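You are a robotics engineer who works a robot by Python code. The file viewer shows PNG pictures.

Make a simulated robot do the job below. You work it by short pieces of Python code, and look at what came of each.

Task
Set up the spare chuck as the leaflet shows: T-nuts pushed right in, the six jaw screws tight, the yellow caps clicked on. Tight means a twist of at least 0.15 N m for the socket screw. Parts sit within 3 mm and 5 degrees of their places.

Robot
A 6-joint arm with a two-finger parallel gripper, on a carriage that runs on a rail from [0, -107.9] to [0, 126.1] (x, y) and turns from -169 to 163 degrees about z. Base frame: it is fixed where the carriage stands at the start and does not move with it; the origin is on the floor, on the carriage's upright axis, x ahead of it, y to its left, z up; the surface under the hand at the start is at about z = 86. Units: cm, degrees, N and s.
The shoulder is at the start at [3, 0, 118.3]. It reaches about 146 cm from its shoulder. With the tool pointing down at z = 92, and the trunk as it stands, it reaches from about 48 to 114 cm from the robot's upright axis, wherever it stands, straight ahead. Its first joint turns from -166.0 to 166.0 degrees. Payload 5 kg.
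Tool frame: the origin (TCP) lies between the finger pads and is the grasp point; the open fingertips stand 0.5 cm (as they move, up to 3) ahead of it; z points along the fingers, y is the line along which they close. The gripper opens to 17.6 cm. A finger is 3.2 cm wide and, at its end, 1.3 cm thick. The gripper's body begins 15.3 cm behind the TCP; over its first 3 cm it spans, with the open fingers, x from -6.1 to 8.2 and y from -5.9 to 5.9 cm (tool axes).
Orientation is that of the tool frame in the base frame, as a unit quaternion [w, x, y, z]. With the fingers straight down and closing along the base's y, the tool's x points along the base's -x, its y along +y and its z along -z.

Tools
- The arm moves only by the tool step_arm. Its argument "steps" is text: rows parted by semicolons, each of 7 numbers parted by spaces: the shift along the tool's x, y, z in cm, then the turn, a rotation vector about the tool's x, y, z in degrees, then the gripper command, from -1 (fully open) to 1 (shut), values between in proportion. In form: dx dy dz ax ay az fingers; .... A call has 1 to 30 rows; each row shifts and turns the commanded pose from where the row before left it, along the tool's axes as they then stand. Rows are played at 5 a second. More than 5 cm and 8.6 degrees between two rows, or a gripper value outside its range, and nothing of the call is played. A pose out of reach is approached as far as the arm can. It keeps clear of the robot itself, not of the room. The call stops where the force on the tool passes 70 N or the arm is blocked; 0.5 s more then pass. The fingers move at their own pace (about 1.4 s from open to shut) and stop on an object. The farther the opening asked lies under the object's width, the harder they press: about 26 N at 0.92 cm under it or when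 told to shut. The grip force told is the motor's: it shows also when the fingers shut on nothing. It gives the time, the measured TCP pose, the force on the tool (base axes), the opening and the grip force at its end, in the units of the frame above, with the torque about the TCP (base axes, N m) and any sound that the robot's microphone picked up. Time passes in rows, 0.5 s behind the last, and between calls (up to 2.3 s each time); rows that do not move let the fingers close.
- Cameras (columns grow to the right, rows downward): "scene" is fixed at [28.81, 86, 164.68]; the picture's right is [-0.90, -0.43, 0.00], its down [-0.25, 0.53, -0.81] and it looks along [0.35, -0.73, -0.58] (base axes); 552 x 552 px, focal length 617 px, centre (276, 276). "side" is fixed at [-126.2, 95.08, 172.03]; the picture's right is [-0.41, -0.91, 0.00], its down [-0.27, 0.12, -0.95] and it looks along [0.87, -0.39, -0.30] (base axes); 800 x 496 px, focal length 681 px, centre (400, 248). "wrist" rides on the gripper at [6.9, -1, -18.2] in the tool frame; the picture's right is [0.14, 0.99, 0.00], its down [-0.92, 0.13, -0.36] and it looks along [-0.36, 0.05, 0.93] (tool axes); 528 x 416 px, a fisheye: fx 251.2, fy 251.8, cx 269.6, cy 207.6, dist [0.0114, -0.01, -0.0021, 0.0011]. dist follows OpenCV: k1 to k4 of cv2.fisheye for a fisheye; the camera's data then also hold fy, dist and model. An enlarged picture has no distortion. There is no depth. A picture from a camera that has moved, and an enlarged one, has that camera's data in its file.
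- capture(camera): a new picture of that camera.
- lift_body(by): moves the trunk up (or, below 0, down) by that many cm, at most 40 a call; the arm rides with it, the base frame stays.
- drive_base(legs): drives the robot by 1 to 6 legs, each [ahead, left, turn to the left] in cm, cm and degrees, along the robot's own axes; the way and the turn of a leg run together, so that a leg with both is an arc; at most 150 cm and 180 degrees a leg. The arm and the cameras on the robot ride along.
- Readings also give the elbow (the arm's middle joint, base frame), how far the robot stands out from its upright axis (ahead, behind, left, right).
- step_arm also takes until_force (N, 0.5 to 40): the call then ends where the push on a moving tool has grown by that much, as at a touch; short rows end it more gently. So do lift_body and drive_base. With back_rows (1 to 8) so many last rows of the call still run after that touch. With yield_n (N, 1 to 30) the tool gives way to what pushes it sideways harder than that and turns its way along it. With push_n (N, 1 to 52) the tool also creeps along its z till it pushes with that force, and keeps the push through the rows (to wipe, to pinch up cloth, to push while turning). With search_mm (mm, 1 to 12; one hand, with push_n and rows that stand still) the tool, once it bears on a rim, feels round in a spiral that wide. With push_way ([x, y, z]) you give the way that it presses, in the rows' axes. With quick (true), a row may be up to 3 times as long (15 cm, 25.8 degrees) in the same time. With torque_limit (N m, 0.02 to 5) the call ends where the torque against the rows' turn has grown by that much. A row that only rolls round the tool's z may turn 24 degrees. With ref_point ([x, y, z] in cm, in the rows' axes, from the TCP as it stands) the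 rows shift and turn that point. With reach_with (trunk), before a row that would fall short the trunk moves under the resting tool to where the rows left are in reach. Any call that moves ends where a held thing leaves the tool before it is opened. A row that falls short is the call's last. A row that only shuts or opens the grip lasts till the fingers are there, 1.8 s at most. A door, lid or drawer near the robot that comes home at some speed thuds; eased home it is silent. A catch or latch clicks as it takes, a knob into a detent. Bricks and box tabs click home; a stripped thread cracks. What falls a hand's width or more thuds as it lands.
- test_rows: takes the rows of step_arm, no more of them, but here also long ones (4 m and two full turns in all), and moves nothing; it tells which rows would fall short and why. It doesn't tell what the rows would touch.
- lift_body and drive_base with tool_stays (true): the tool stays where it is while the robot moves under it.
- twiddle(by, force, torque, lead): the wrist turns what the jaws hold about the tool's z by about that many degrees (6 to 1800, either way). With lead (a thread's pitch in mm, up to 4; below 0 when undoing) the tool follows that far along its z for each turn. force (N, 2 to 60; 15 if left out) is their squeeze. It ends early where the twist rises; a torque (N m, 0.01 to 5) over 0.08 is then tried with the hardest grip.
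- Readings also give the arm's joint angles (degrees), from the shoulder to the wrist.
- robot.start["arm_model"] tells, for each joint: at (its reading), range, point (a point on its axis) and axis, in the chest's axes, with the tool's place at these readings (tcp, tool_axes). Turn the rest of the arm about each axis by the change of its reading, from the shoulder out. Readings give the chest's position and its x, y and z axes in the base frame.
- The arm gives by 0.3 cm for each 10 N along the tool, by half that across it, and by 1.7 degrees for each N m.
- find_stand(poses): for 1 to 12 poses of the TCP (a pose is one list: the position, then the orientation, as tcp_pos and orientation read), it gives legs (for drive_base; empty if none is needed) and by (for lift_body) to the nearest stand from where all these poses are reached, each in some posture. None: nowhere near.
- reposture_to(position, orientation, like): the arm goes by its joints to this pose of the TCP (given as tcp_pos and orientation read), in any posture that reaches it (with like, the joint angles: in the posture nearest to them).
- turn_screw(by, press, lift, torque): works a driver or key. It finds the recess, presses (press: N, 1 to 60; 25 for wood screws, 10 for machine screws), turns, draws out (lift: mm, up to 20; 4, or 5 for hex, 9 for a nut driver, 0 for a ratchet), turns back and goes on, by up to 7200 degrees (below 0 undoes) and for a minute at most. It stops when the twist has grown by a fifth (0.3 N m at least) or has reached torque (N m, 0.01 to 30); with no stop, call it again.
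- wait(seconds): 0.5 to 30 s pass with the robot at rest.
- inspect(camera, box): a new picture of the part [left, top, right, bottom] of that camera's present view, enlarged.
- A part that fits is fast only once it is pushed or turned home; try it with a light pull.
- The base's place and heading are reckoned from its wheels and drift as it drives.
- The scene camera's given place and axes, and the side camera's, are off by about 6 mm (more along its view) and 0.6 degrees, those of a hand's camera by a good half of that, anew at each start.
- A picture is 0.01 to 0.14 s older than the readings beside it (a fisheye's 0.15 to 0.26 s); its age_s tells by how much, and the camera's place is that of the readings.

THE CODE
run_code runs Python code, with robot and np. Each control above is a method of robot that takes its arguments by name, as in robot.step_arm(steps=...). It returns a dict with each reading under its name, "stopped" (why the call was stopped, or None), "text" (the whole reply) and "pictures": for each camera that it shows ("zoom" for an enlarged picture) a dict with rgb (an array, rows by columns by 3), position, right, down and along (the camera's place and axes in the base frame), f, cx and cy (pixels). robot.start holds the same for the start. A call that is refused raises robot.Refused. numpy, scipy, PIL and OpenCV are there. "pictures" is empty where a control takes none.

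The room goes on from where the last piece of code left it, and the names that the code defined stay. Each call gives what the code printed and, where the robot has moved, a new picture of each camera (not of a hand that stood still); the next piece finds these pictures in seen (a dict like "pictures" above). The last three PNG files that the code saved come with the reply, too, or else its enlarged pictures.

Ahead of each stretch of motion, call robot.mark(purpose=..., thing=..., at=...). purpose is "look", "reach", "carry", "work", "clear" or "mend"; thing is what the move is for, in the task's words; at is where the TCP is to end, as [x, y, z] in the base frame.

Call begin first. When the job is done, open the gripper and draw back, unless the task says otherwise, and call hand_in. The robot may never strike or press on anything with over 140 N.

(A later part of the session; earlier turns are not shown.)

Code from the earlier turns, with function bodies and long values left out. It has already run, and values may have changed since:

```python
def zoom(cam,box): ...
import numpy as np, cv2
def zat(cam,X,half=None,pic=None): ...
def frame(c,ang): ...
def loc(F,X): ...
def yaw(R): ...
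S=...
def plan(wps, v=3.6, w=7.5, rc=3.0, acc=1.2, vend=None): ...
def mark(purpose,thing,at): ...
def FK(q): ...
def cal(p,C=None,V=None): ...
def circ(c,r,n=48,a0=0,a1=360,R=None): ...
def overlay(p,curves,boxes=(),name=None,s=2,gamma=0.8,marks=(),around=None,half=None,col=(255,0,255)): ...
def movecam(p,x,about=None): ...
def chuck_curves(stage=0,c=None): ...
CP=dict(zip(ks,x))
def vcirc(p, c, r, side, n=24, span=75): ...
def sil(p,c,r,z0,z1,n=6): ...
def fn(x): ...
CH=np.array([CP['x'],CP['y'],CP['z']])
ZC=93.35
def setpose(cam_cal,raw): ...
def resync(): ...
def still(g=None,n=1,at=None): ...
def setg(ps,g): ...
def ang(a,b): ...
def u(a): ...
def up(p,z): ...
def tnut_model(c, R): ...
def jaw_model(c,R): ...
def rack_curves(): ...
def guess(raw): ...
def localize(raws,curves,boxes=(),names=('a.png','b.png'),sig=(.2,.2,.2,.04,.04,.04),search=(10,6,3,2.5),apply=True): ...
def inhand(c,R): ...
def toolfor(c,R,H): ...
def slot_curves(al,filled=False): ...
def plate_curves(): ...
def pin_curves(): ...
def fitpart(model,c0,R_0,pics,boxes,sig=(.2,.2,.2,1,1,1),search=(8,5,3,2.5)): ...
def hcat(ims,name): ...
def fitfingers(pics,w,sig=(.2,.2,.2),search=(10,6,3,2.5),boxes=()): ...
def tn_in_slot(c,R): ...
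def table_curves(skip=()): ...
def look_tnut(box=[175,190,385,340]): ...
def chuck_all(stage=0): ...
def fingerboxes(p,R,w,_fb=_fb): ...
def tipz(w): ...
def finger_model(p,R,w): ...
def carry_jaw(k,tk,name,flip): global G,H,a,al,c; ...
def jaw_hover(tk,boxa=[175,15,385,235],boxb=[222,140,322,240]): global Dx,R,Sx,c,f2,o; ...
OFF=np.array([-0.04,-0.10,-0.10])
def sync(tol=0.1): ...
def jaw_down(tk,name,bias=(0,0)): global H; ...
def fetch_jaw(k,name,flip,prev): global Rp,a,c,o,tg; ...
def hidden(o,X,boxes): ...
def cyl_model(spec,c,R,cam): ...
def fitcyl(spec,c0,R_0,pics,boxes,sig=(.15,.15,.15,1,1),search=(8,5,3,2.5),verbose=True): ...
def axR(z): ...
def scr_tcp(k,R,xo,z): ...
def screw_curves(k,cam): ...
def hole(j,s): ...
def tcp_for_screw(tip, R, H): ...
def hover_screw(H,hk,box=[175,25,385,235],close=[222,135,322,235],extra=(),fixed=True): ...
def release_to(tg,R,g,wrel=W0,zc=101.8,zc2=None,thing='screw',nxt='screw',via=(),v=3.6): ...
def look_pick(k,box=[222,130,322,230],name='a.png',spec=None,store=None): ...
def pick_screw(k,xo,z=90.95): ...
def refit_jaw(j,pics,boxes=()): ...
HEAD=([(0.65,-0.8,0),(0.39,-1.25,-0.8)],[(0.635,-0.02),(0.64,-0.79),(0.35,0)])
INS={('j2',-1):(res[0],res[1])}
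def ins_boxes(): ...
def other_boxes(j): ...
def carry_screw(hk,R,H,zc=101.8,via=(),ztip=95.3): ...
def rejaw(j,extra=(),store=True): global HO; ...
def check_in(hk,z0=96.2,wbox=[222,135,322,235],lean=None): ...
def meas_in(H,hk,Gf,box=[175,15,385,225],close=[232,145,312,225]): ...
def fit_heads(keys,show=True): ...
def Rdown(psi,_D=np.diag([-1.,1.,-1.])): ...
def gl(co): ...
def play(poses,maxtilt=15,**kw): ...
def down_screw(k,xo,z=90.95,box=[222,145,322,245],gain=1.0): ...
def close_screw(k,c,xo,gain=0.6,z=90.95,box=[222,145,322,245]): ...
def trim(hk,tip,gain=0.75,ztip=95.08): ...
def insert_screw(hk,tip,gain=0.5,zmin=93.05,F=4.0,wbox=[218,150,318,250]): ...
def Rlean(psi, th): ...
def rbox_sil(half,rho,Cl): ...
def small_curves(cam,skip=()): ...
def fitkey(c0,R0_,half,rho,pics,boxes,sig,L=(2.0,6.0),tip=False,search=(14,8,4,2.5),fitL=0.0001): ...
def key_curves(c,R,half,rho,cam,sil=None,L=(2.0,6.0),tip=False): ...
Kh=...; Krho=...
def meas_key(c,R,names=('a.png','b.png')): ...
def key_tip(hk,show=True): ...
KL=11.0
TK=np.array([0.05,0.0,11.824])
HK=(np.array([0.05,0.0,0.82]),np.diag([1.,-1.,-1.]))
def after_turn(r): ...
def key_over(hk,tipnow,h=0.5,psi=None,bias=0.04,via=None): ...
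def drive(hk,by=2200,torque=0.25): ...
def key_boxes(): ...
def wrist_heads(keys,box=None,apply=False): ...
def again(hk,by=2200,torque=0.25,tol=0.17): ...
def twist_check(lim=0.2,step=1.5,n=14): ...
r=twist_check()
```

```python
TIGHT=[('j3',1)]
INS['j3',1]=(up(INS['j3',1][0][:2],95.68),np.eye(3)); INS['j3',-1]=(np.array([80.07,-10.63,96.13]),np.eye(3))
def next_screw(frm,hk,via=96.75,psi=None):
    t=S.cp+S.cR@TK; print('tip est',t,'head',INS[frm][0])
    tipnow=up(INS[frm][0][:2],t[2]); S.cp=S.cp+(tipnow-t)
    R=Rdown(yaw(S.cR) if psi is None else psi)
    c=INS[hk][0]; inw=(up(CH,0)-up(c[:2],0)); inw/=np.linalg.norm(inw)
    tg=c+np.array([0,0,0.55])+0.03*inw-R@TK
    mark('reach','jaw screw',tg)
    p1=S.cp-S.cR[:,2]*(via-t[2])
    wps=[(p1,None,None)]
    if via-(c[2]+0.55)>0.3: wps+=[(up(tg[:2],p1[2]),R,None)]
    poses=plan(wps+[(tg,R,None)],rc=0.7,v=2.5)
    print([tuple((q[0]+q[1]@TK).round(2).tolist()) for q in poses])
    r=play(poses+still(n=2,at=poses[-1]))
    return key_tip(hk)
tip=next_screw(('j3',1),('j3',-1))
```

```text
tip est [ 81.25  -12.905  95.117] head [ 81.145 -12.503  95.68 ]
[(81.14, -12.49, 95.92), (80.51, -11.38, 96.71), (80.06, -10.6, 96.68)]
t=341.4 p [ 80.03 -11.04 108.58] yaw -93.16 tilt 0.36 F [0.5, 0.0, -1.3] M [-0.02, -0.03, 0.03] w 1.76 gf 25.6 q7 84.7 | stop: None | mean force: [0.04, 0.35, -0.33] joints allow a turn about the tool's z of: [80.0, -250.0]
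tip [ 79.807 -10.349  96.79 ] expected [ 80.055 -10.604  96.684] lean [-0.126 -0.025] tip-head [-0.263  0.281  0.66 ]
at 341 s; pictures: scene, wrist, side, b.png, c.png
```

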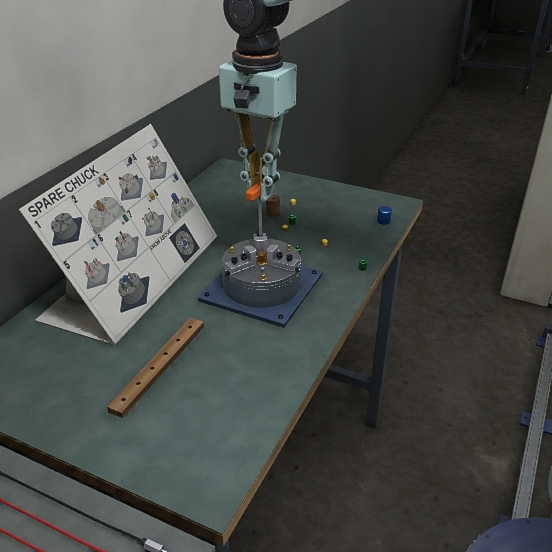

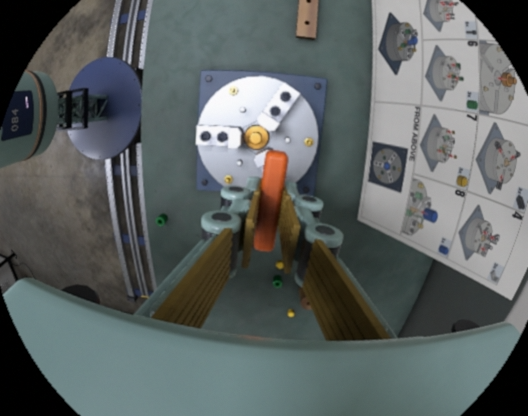

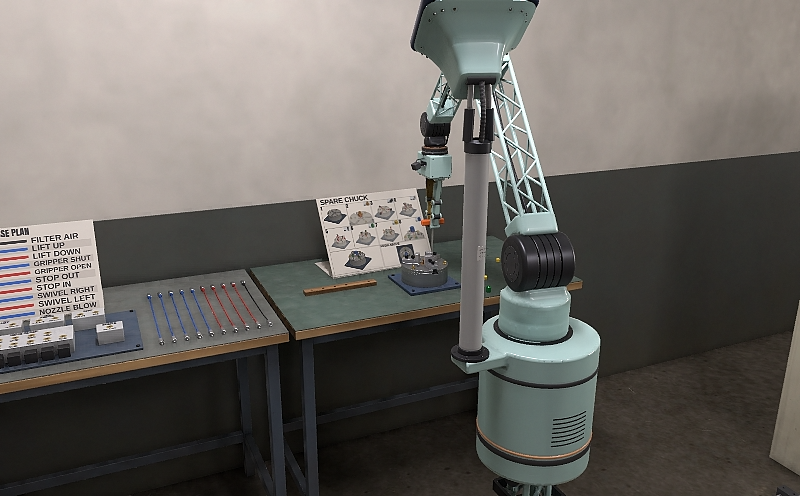

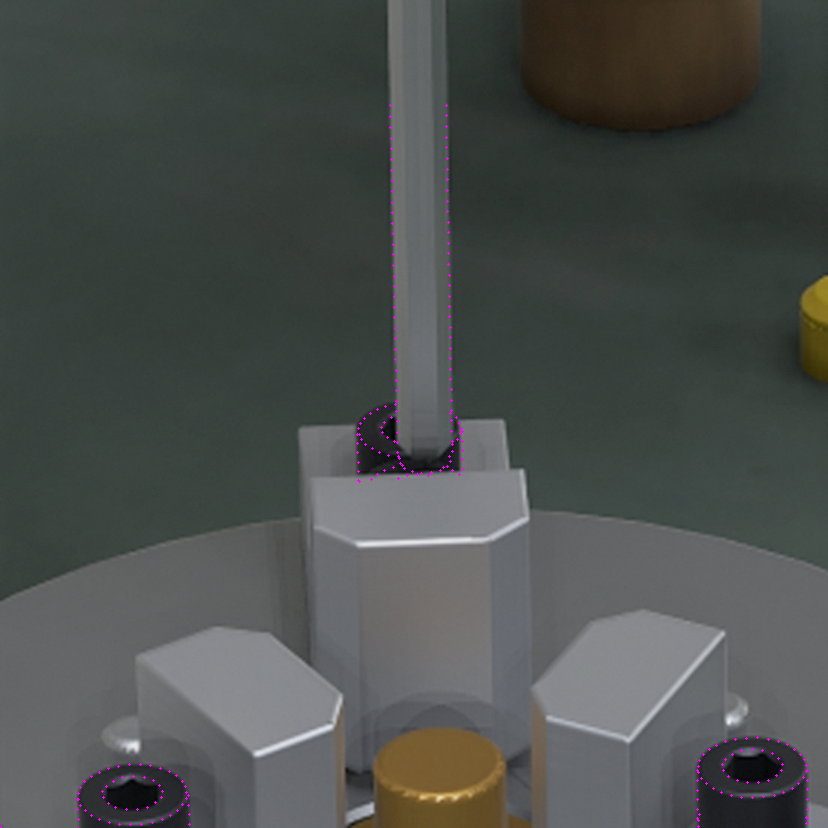

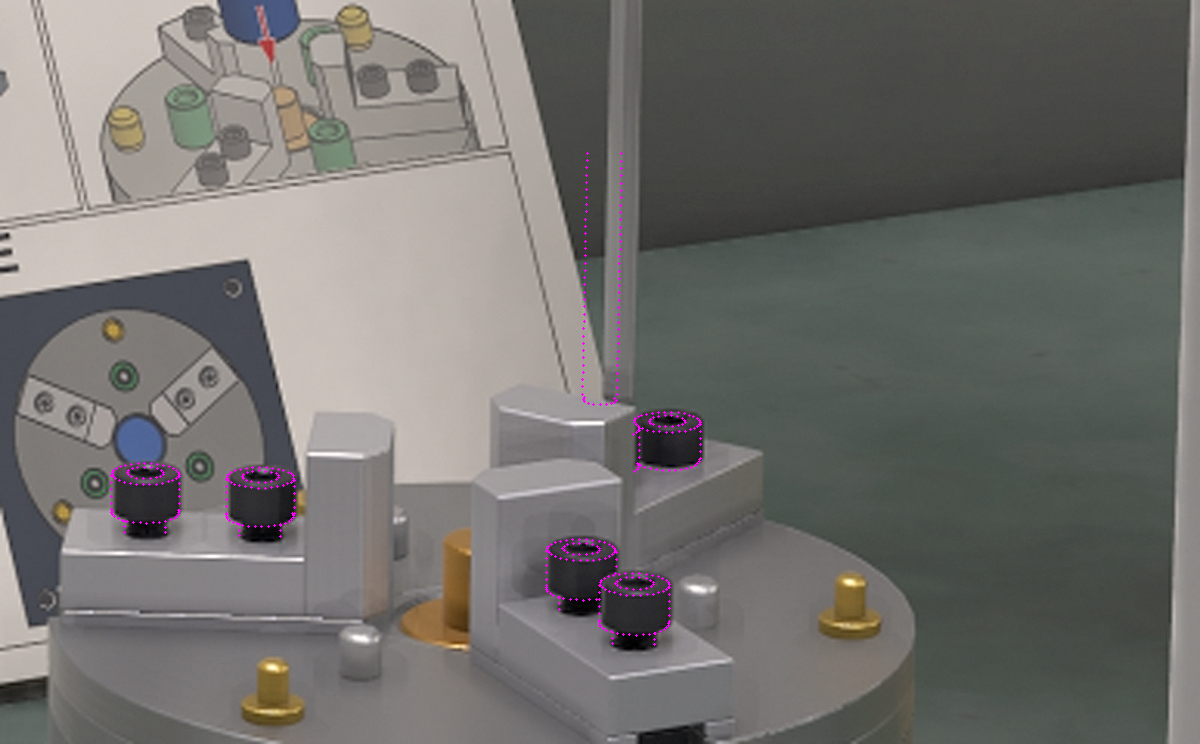

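```python
def chuck_box(h=9.5):
    pw=robot.capture(camera='wrist')['pictures']['wrist']
    d=up(CH,93.4)-np.array(pw['position']); v=np.array([pw['right'],pw['down'],pw['along']])@d
    th=np.arctan2(np.hypot(v[0],v[1]),v[2]); uu=269.6+251.2*th*v[0]/np.hypot(v[0],v[1]); vv=207.6+251.8*th*v[1]/np.hypot(v[0],v[1])
    k=int(251*h/np.linalg.norm(d)); t=int(max(0,vv-k)); return [int(uu-k),t,int(uu+k),t+2*k]
def key_all(hk,show=True):
    """hand pose from the wrist picture, then the key from all cameras"""
    global HK,TK
    S.cp=S.p+OFF; S.cR=S.R.copy()
    w1=zoom('wrist',chuck_box()); w2=zoom('wrist',[205,135,335,265])
    cur=chuck_curves(3)+[circ(up(CH,ZC),1.6,40)]+pin_curves(); _,bx=chuck_all()
    out=localize([w1,w2],cur,bx+key_boxes()+ins_boxes(),names=(None,None),search=(14,8,4,2.5),sig=(.15,.15,.1,.15,.15,.15))
    c,R=S.cp+S.cR@HK[0],S.cR@HK[1]; FB=fingerboxes(S.cp,S.cR,S.last['width'])
    mid=c-np.array([0,0,5.0])
    ps_1=cal(zat('scene',mid,half=46)); pd_1=cal(zat('side',mid,half=45))
    (c,R,_,_,_),o=fitkey(c,R,Kh,Krho,[ps_1,pd_1],FB+bx+ins_boxes(),sig=(.15,.15,.15,1,1,.5,.001,.001,.001,.001),L=(1.2,10.53),search=(10,6,3,2.5))
    t0=c-KL*R[:,2]
    pics=[cal(zat('scene',t0+np.array([0,0,0.5]),half=24)),cal(zat('side',t0+np.array([0,0,0.5]),half=32))]
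    res=fitcyl(([(0.33,0.05,5.0)],[(0.31,0.0)]),t0,R,pics,bx+ins_boxes()+FB,sig=(.06,.06,.03,.3,.3),search=(5,3,2.5),verbose=False)
    (cw,Rw,_,_,_),ow=fitkey(c,R,Kh,Krho,[out[1]],FB,sig=(.15,.15,.05,1,1,.5,.001,.001,.001,.001))
    hw=inhand(cw,Rw); print('in hand (wrist)',hw[0],hw[1][:,2],' (fixed)',inhand(c,R)[0],inhand(c,R)[1][:,2])
    if show:
        overlay(*o[1],name='a.png',s=1.5)
        for o_,nm in zip(res[2],('b.png','c.png')):
            L=[]
            for k,(c_,R_) in INS.items(): L+=cyl_model(HEAD,c_,R_,o_[0]['position'])[0]
            overlay(o_[0],o_[1]+L,o_[2],name=nm,s=1.5)
    tip=res[0]; print('tip',tip,'from handle',t0,'lean',np.degrees(R[:2,2]),'tool lean',np.degrees(-S.cR[:2,2]),'tip in tool',S.cR.T@(tip-S.cp),'tip-head',tip-INS[hk][0])
    return tip
tip=key_all(('j3',-1))
```

```text
fit n=385 inl=0.71 med=0.45px x [ 0.3   -0.05  -0.115  0.249  0.336  0.086] sd [0.048 0.048 0.009 0.08  0.079 0.029]
pose [ 80.29  -11.19  108.365] was [ 79.99 -11.14 108.48] off to reading [ 0.26  -0.15  -0.215] yaw -93.37 tilt [-0.014  0.307]
fit n=355 inl=0.80 med=0.45px x [-0.23   0.212  0.082 -0.128 -0.18   0.847 -0.    -0.001 -0.001  0.     0.   ] sd [0.008 0.006 0.005 0.056 0.068 0.129 0.001 0.001 0.001 0.001 0.   ]
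fit n=99 inl=0.90 med=0.21px x [ 0.125 -0.104 -0.072  1.415 -0.137 -0.704 -0.    -0.    -0.     0.     0.   ] sd [0.003 0.005 0.023 0.333 0.297 0.035 0.001 0.001 0.001 0.001 0.   ]
in hand (wrist) [ 0.152 -0.112  0.811] [-0.023 -0.004 -1.   ]  (fixed) [ 0.249 -0.242  0.739] [ 0.002 -0.003 -1.   ]
tip [ 80.079 -10.856  96.652] from handle [ 80.093 -10.888  96.628] lean [-0.163 -0.18 ] tool lean [ 0.014 -0.307] tip in tool [ 0.258 -0.223 11.715] tip-head [ 0.009 -0.226  0.522]
at 341 s; pictures: a.png, b.png, c.png
```

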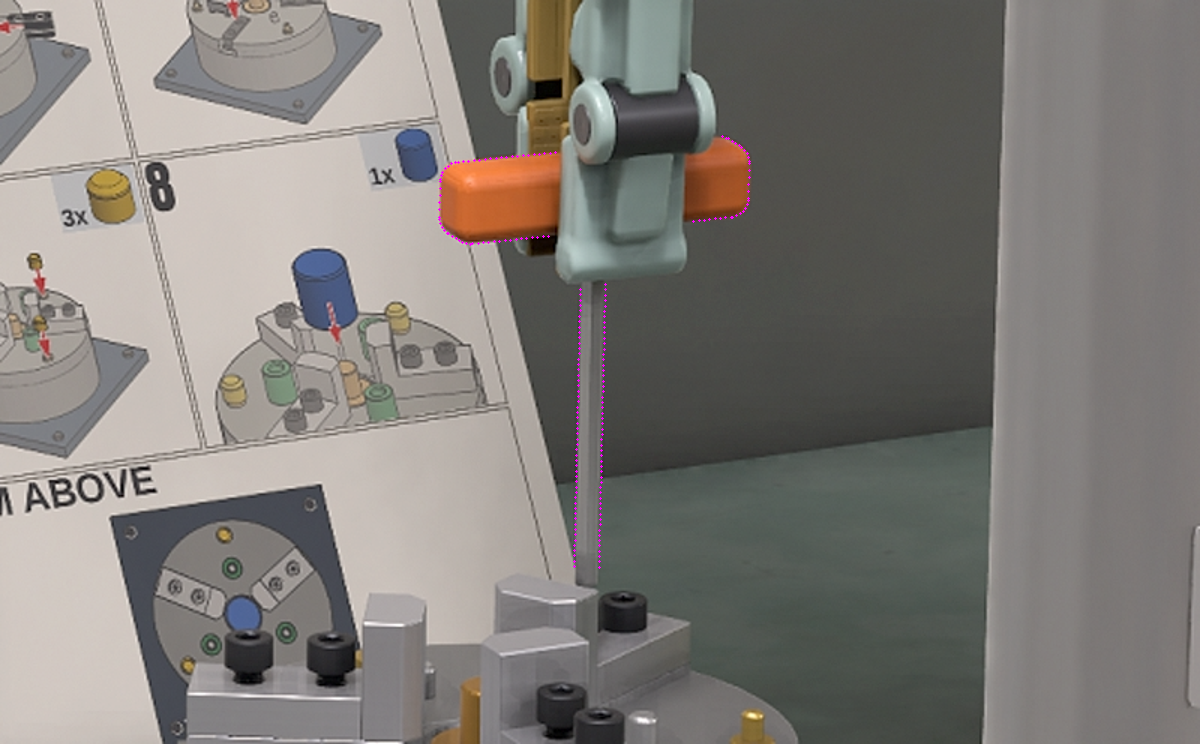

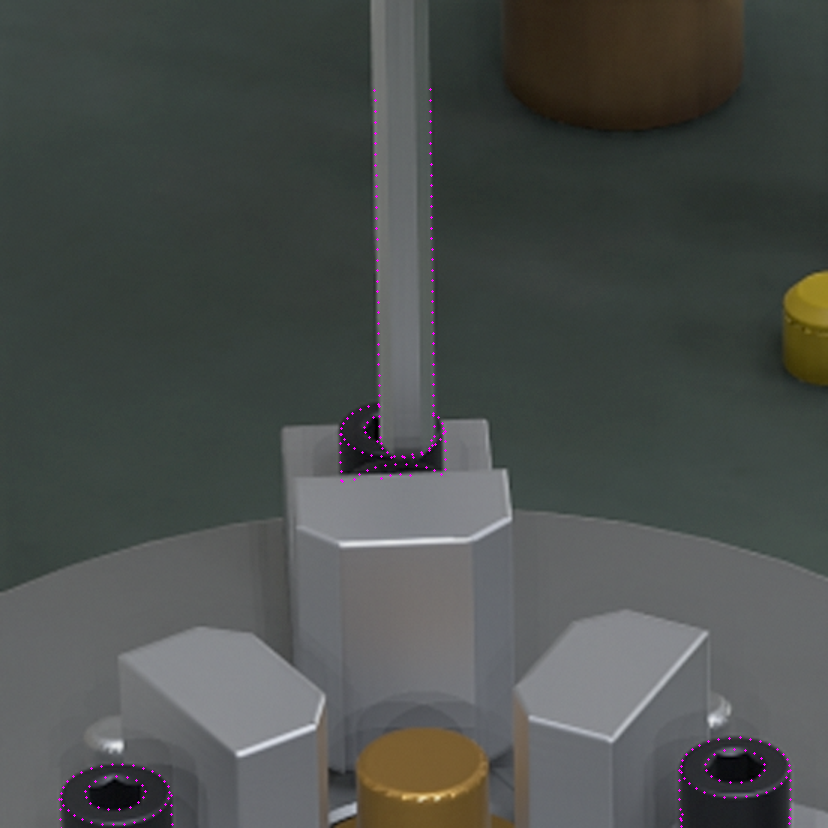

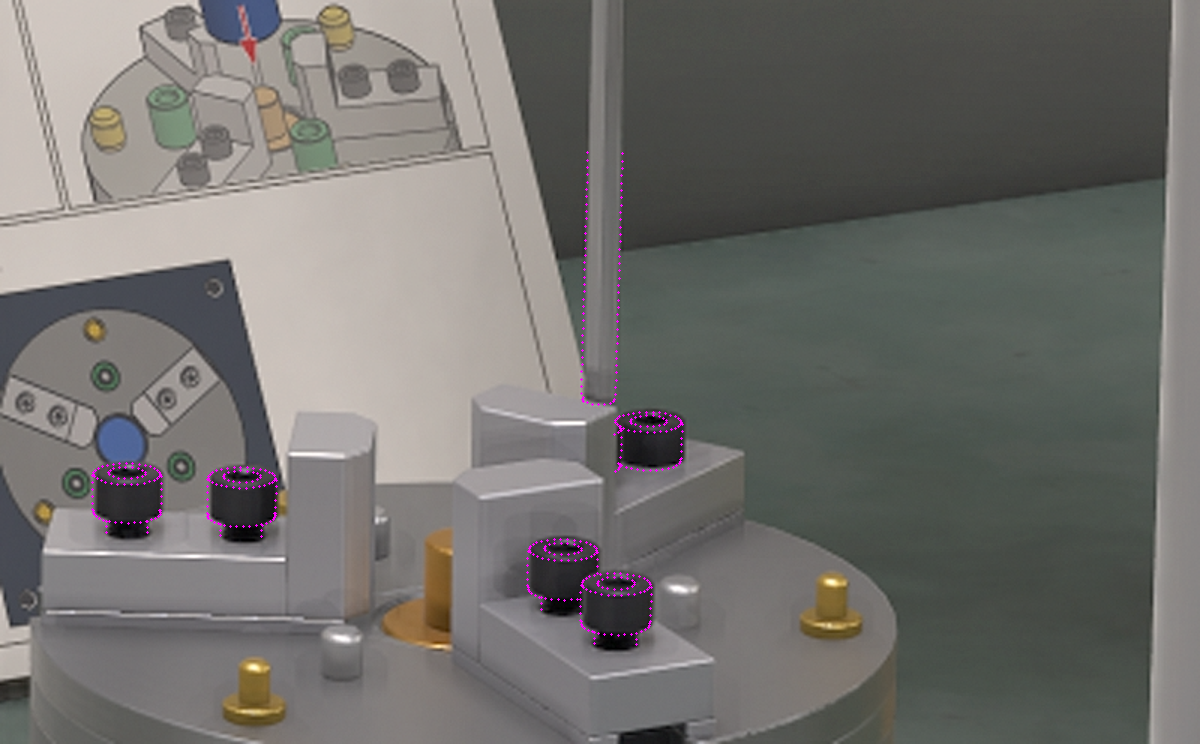

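```python
S.cp=S.p+OFF; S.cR=S.R.copy()
c1,R1=meas_key(S.cp+S.cR@HK[0],S.cR@HK[1])
def key_fix(hk,show=True,tip0=None):
    """key from the fixed cameras only: whole key first, then the tip"""
    c,R=S.cp+S.cR@HK[0],S.cR@HK[1]
    if tip0 is not None: c=tip0+KL*R[:,2]
    FB=fingerboxes(c-S.cR@HK[0],S.cR,S.last['width']); _,bx=chuck_all()
    mid=c-np.array([0,0,5.0])
    ps_1=cal(zat('scene',mid,half=46)); pd_1=cal(zat('side',mid,half=45))
    (c,R,_,_,_),o=fitkey(c,R,Kh,Krho,[ps_1,pd_1],FB+bx+ins_boxes(),sig=(.2,.2,.15,1,1,.7,.001,.001,.001,.001),L=(1.2,10.53),search=(10,6,3,2.5))
    t0=c-KL*R[:,2]
    pics=[cal(zat('scene',t0+np.array([0,0,0.5]),half=24)),cal(zat('side',t0+np.array([0,0,0.5]),half=32))]
    res=fitcyl(([(0.33,0.05,5.0)],[(0.31,0.0)]),t0,R,pics,bx+ins_boxes()+FB,sig=(.06,.06,.03,.3,.3),search=(5,3,2.5),verbose=False)
    if show:
        for o_,nm in zip(res[2],('b.png','c.png')):
            L=[]
            for k,(c_,R_) in INS.items(): L+=cyl_model(HEAD,c_,R_,o_[0]['position'])[0]
            overlay(o_[0],o_[1]+L,o_[2],name=nm,s=1.5)
    tip=res[0]; S.keylean=R[:,2].copy()
    print('tip',tip,'from handle',t0,'lean',np.degrees(R[:2,2]),'tool lean',np.degrees(-S.R[:2,2]),'tip-head',tip-INS[hk][0])
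    return tip
def key_trim(hk,tip,gain=0.85,h=0.5):
    d=INS[hk][0]+np.array([0,0,h])-tip; tg=S.cp+d*np.array([gain,gain,gain if abs(d[2])>0.15 else 0]); mark('reach','jaw screw',tg)
    t1=tip+(tg-S.cp); play([(tg,S.cR,1.0)]*2); return t1
t1=key_trim(('j3',-1),tip); tip=key_fix(('j3',-1),tip0=t1)
```

```text
fit n=84 inl=0.95 med=0.24px x [-0.005  0.012 -0.021  0.14  -0.131 -0.187 -0.    -0.    -0.     0.     0.   ] sd [0.002 0.005 0.018 0.236 0.211 0.032 0.001 0.001 0.001 0.001 0.   ]
key in hand [ 0.062 -0.006  0.841] [ 1.     0.003 -0.003] [-0.003 -0.002 -1.   ]
t=342.0 p [ 80.   -10.82 108.58] yaw -93.16 tilt 0.36 F [-0.6, 0.5, -0.2] M [-0.03, -0.02, -0.02] w 1.76 gf 25.7 q7 84.9 | stop: None | joints allow a turn about the tool's z of: [80.0, -250.0]
fit n=354 inl=0.77 med=0.47px x [ 0.046 -0.055  0.112 -0.292 -0.202  0.611 -0.    -0.001 -0.001  0.    -0.   ] sd [0.009 0.007 0.005 0.054 0.071 0.131 0.001 0.001 0.001 0.001 0.   ]
tip [ 80.149 -10.76   96.797] from handle [ 80.156 -10.775  96.764] lean [-0.371 -0.031] tool lean [-0.171 -0.32 ] tip-head [ 0.079 -0.13   0.667]
at 342 s; pictures: scene, wrist, side, a.png, b.png, c.png
```

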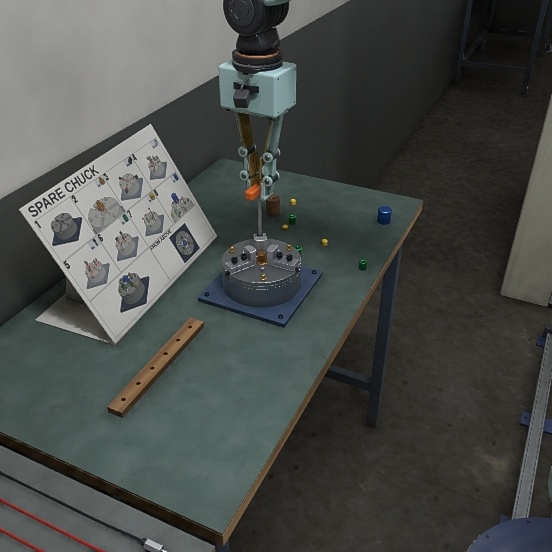

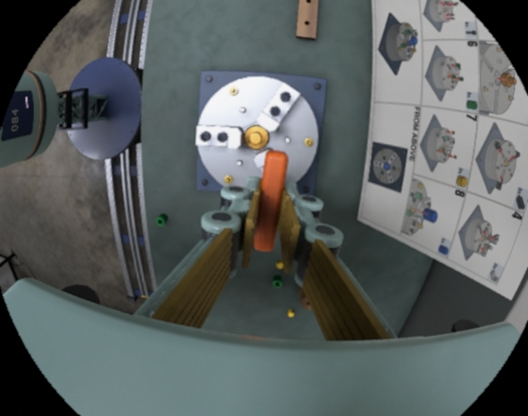

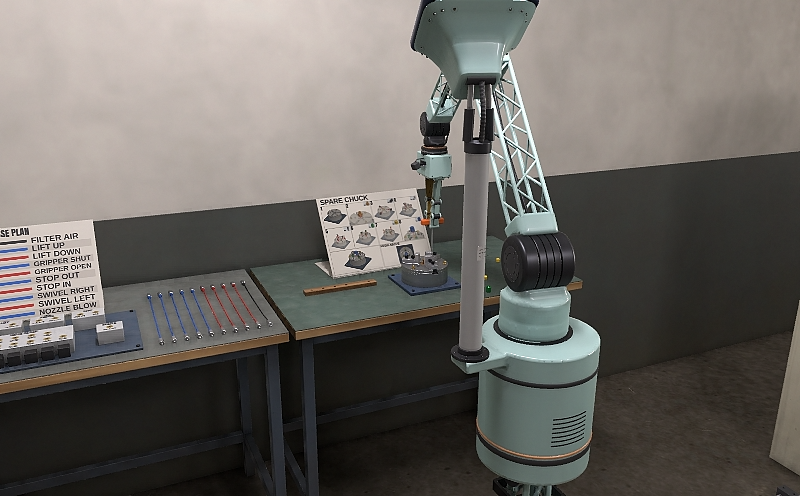

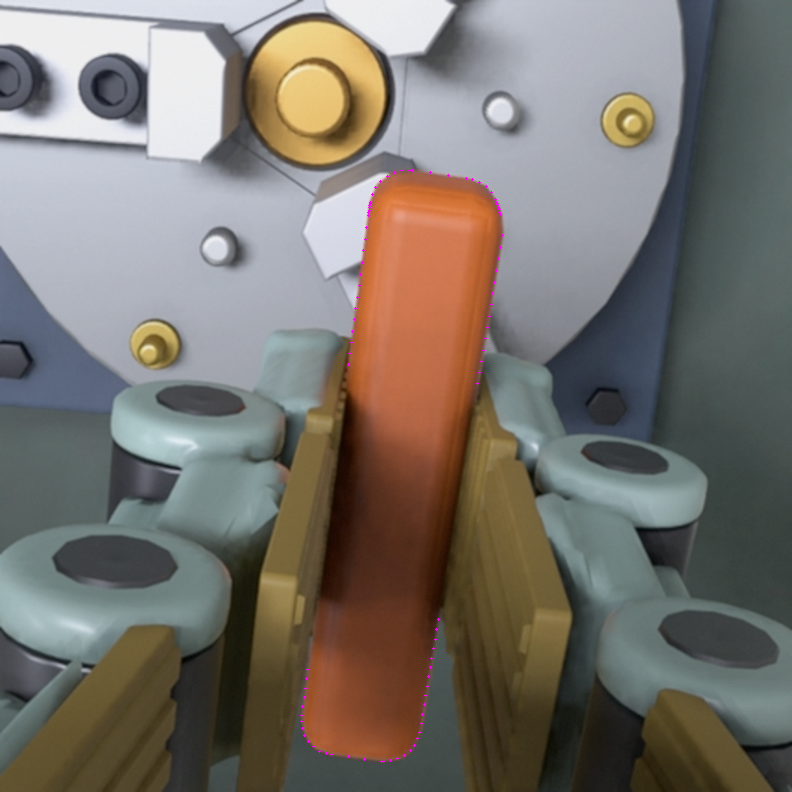

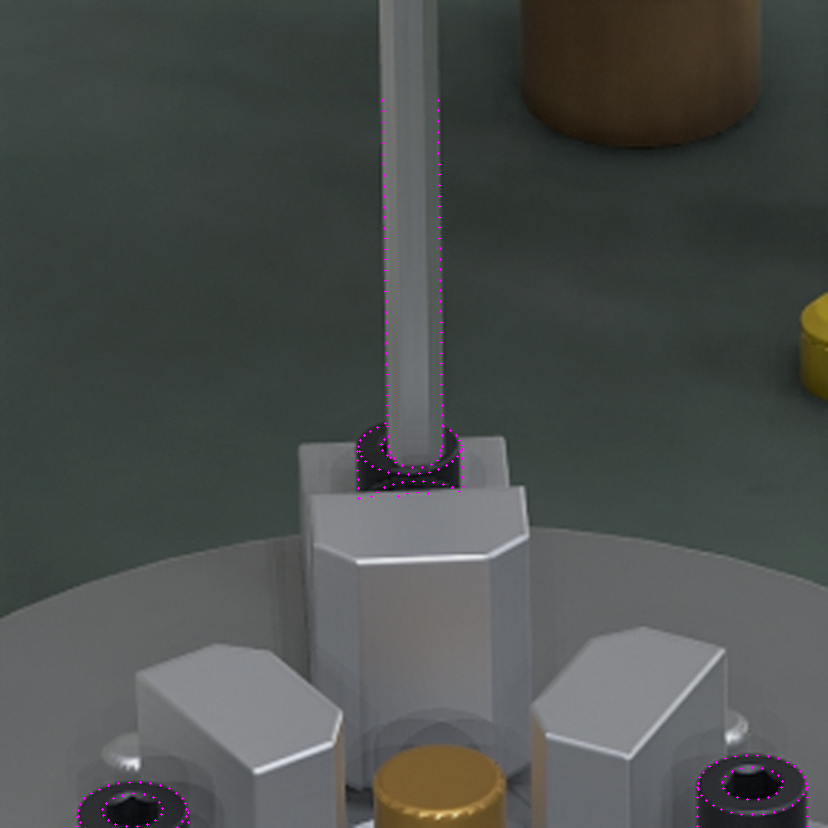

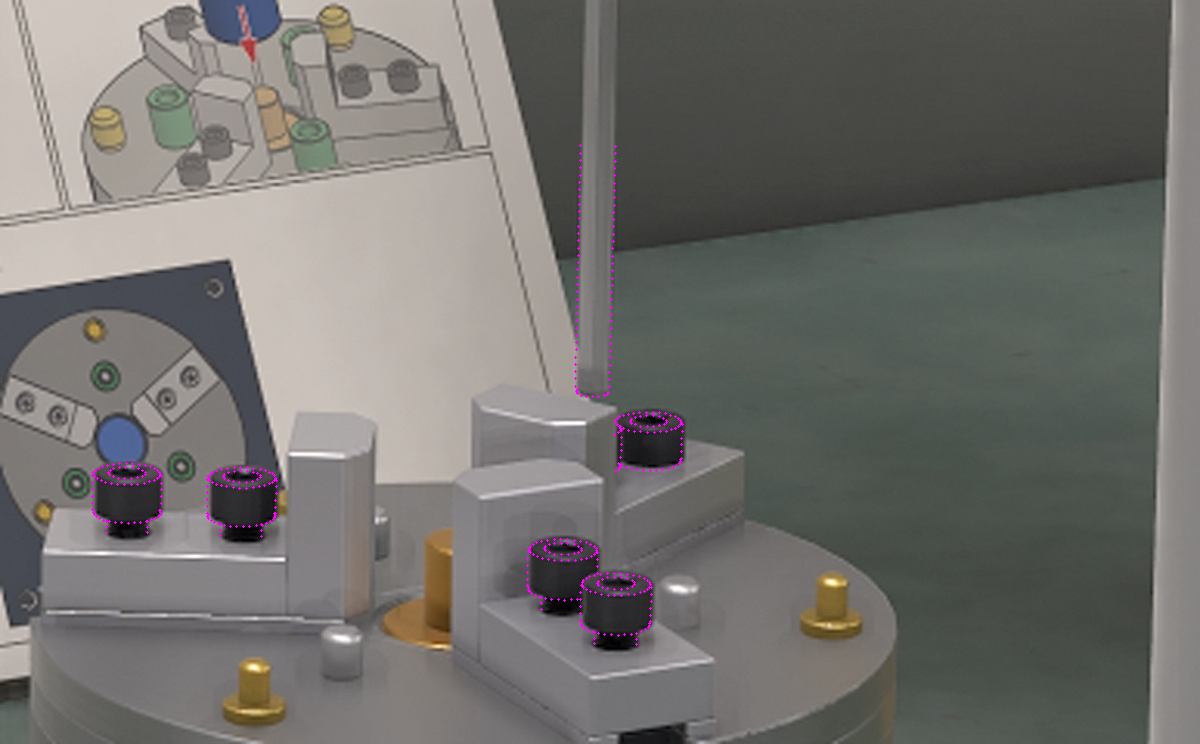

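```python
import inspect as _insp
print(S.p,yaw(S.R),S.g)
print({k:np.round(v,2) if not isinstance(v,tuple) else v for k,v in INS.items()})
```

```text
[ 80.   -10.82 108.58] -93.16246068235304 1.0
{('j2', -1): (array([80.048, -3.274, 96.109]), array([[1., 0., 0.],
       [0., 1., 0.],
       [0., 0., 1.]])), ('j2', 1): (array([81.147, -1.377, 96.102]), array([[1., 0., 0.],
       [0., 1., 0.],
       [0., 0., 1.]])), ('j1', -1): (array([73.762, -6.931, 96.097]), array([[1., 0., 0.],
       [0., 1., 0.],
       [0., 0., 1.]])), ('j1', 1): (array([71.566, -6.932, 96.1  ]), array([[1., 0., 0.],
       [0., 1., 0.],
       [0., 0., 1.]])), ('j3', -1): (array([ 80.07, -10.63,  96.13]), array([[1., 0., 0.],
       [0., 1., 0.],
       [0., 0., 1.]])), ('j3', 1): (array([ 81.145, -12.503,  95.68 ]), array([[1., 0., 0.],
       [0., 1., 0.],
       [0., 0., 1.]]))}
at 342 s; pictures: none, as the robot has not moved
```

```python
hk=('j3',-1)
tip=key_fix(hk)
tip2=key_tip(hk,show=False)
```

```text
fit n=357 inl=0.78 med=0.47px x [ 0.096  0.114  0.104 -0.306 -0.216  0.568 -0.    -0.001 -0.001  0.    -0.   ] sd [0.008 0.006 0.005 0.054 0.07  0.13  0.001 0.001 0.001 0.001 0.   ]
tip [ 80.148 -10.759  96.801] from handle [ 80.157 -10.776  96.765] lean [-0.385 -0.016] tool lean [-0.171 -0.32 ] tip-head [ 0.078 -0.129  0.671]
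tip [ 80.117 -10.706  96.486] expected [ 80.02  -10.832  96.661] lean [-0.12  -0.699] tip-head [ 0.047 -0.076  0.356]
at 342 s; pictures: b.png, c.png
```

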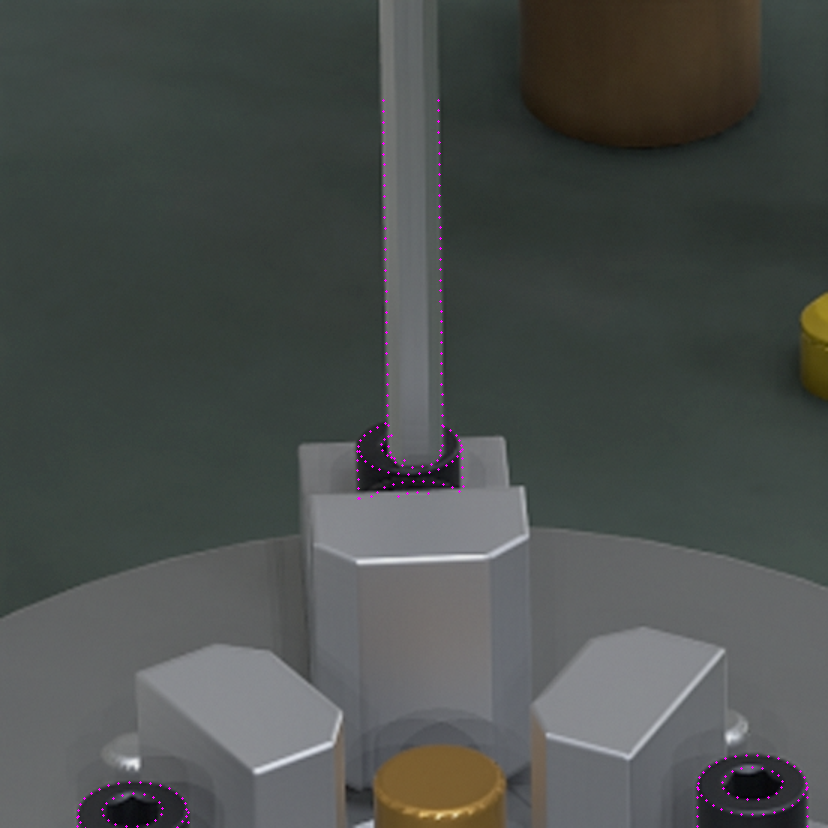

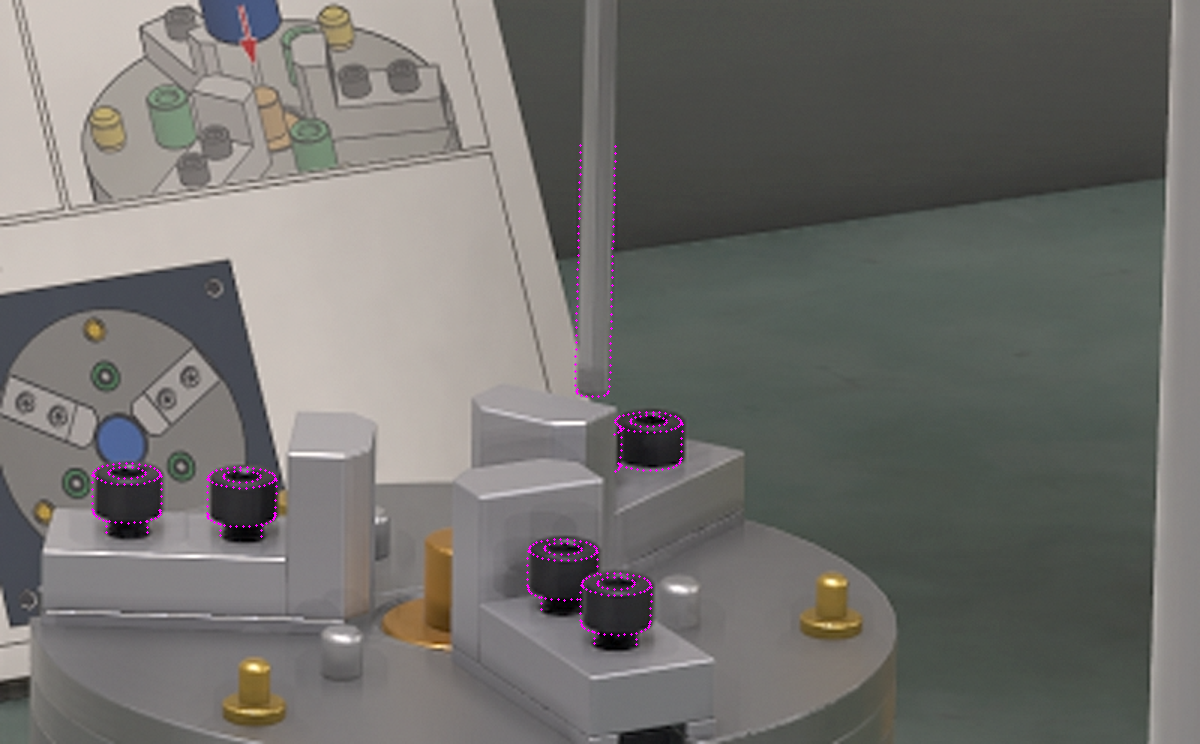

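```python
r=drive(('j3',-1))
```

```text
t=394.0 p [ 80.11 -10.55 107.85] yaw -143.02 tilt 0.73 F [0.5, -0.2, -1.2] M [-0.02, 0.01, -0.03] w 1.76 gf 25.5 q7 136.0 | stop: None | turned: 614.0
clock: 394.0
tcp_pos: [80.11, -10.55, 107.85]
wrist_force: [0.5, -0.2, -1.2]
moment: [-0.02, 0.01, -0.03]
width: 1.76
grasp_force: 25.5
joint angles: [7.6, 34.2, 0.0, 98.1, -0.7, 48.2, 136.0]
turned: 614.0 
wall 59.95319056510925
at 394 s; pictures: scene, wrist, side, b.png, c.png
```

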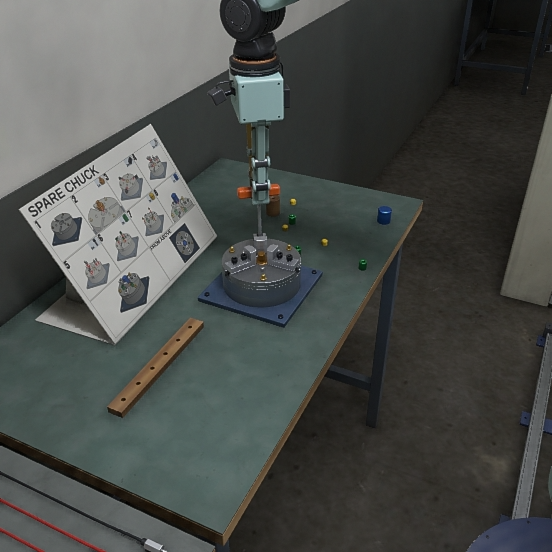

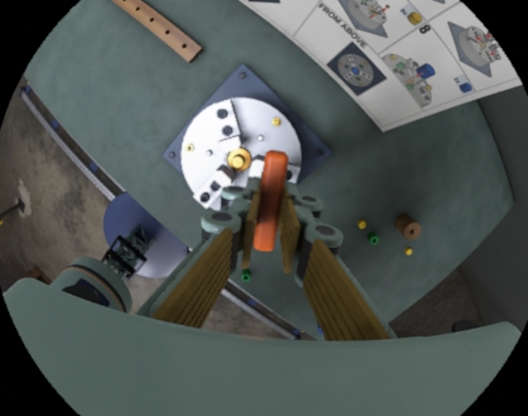

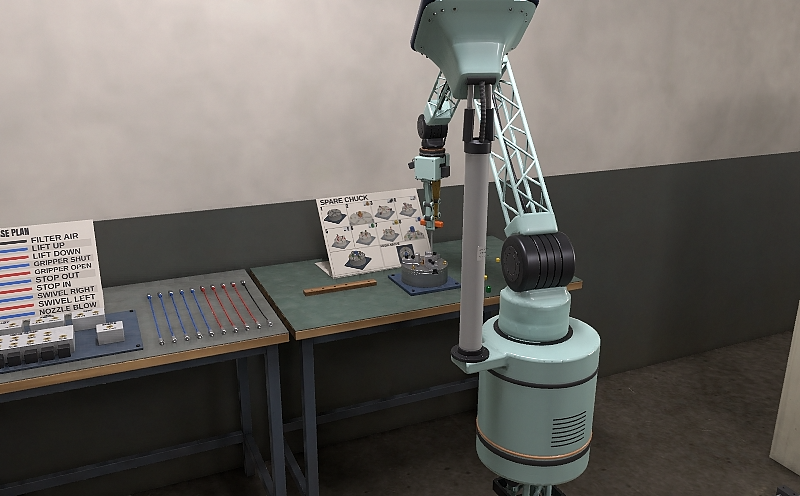

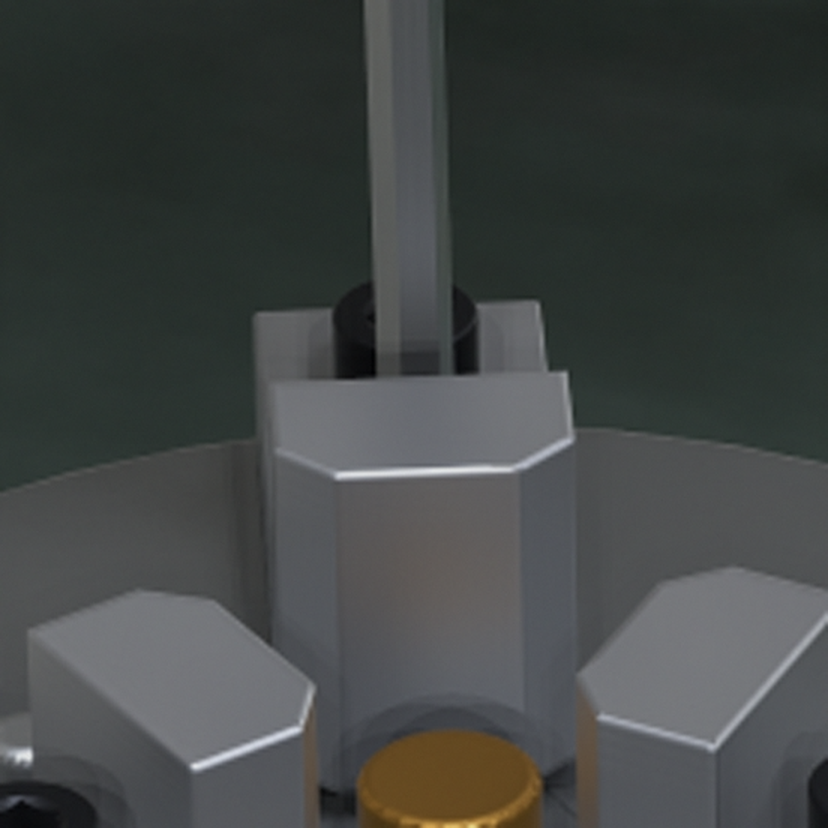

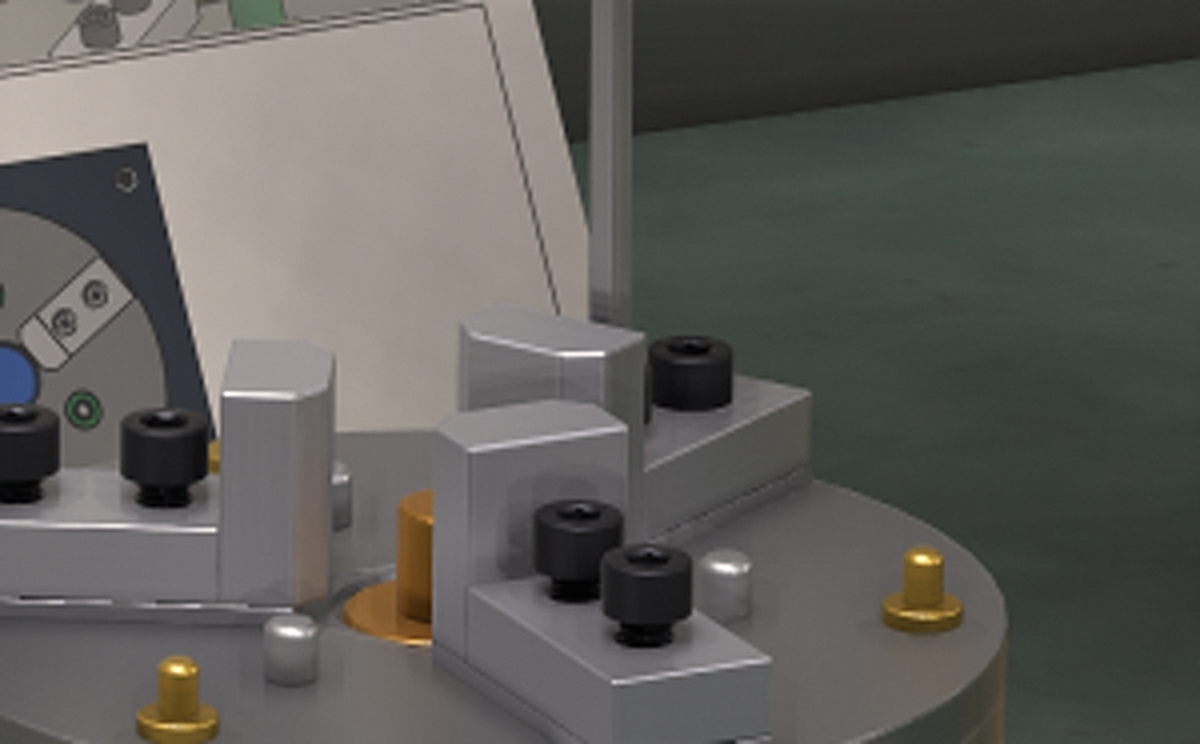

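```python
hk=('j3',-1)
INS[hk]=(np.array([80.085,-10.62,95.92]),np.eye(3))
tip=key_fix(hk)
print(S.cp+S.cR@TK)
wrist_heads([('j3',-1),('j3',1),('j2',-1),('j2',1),('j1',-1),('j1',1)])
```

```text
fit n=363 inl=0.75 med=0.49px x [ 0.045  0.058  0.059 -0.22  -0.496  0.159 -0.001 -0.    -0.     0.     0.   ] sd [0.007 0.008 0.005 0.073 0.064 0.111 0.001 0.001 0.001 0.001 0.   ]
tip [ 80.147 -10.736  95.99 ] from handle [ 80.131 -10.694  95.989] lean [0.082 0.656] tool lean [0.58  0.436] tip-head [ 0.062 -0.116  0.07 ]
[ 79.99  -10.71   95.926]
fit n=195 inl=0.64 med=0.50px x [ 0.056  0.035 -0.07   0.001  0.022  0.015] sd [0.022 0.023 0.014 0.039 0.038 0.03 ]
pose [ 80.126 -10.615 107.68 ] was [ 80.07 -10.65 107.75] off to reading [ 0.016 -0.065 -0.17 ] yaw -143.10 tilt [-0.581 -0.473]
('j3', -1) wrist [ 80.085 -10.62   95.92 ] [ 4.209 -0.022 95.92 ]
('j3', 1) wrist [ 81.257 -12.567  95.68 ] [ 6.481  0.015 95.68 ]
('j2', -1) wrist [80.09  -3.308 96.109] [ 4.219  0.006 96.109]
('j2', 1) wrist [81.184 -1.405 96.101] [ 6.413  0.005 96.101]
('j1', -1) wrist [73.822 -6.959 96.097] [ 4.171 -0.017 96.097]
('j1', 1) wrist [71.623 -6.962 96.1  ] [ 6.37  -0.018 96.1  ]
at 394 s; pictures: b.png, c.png, a.png
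```

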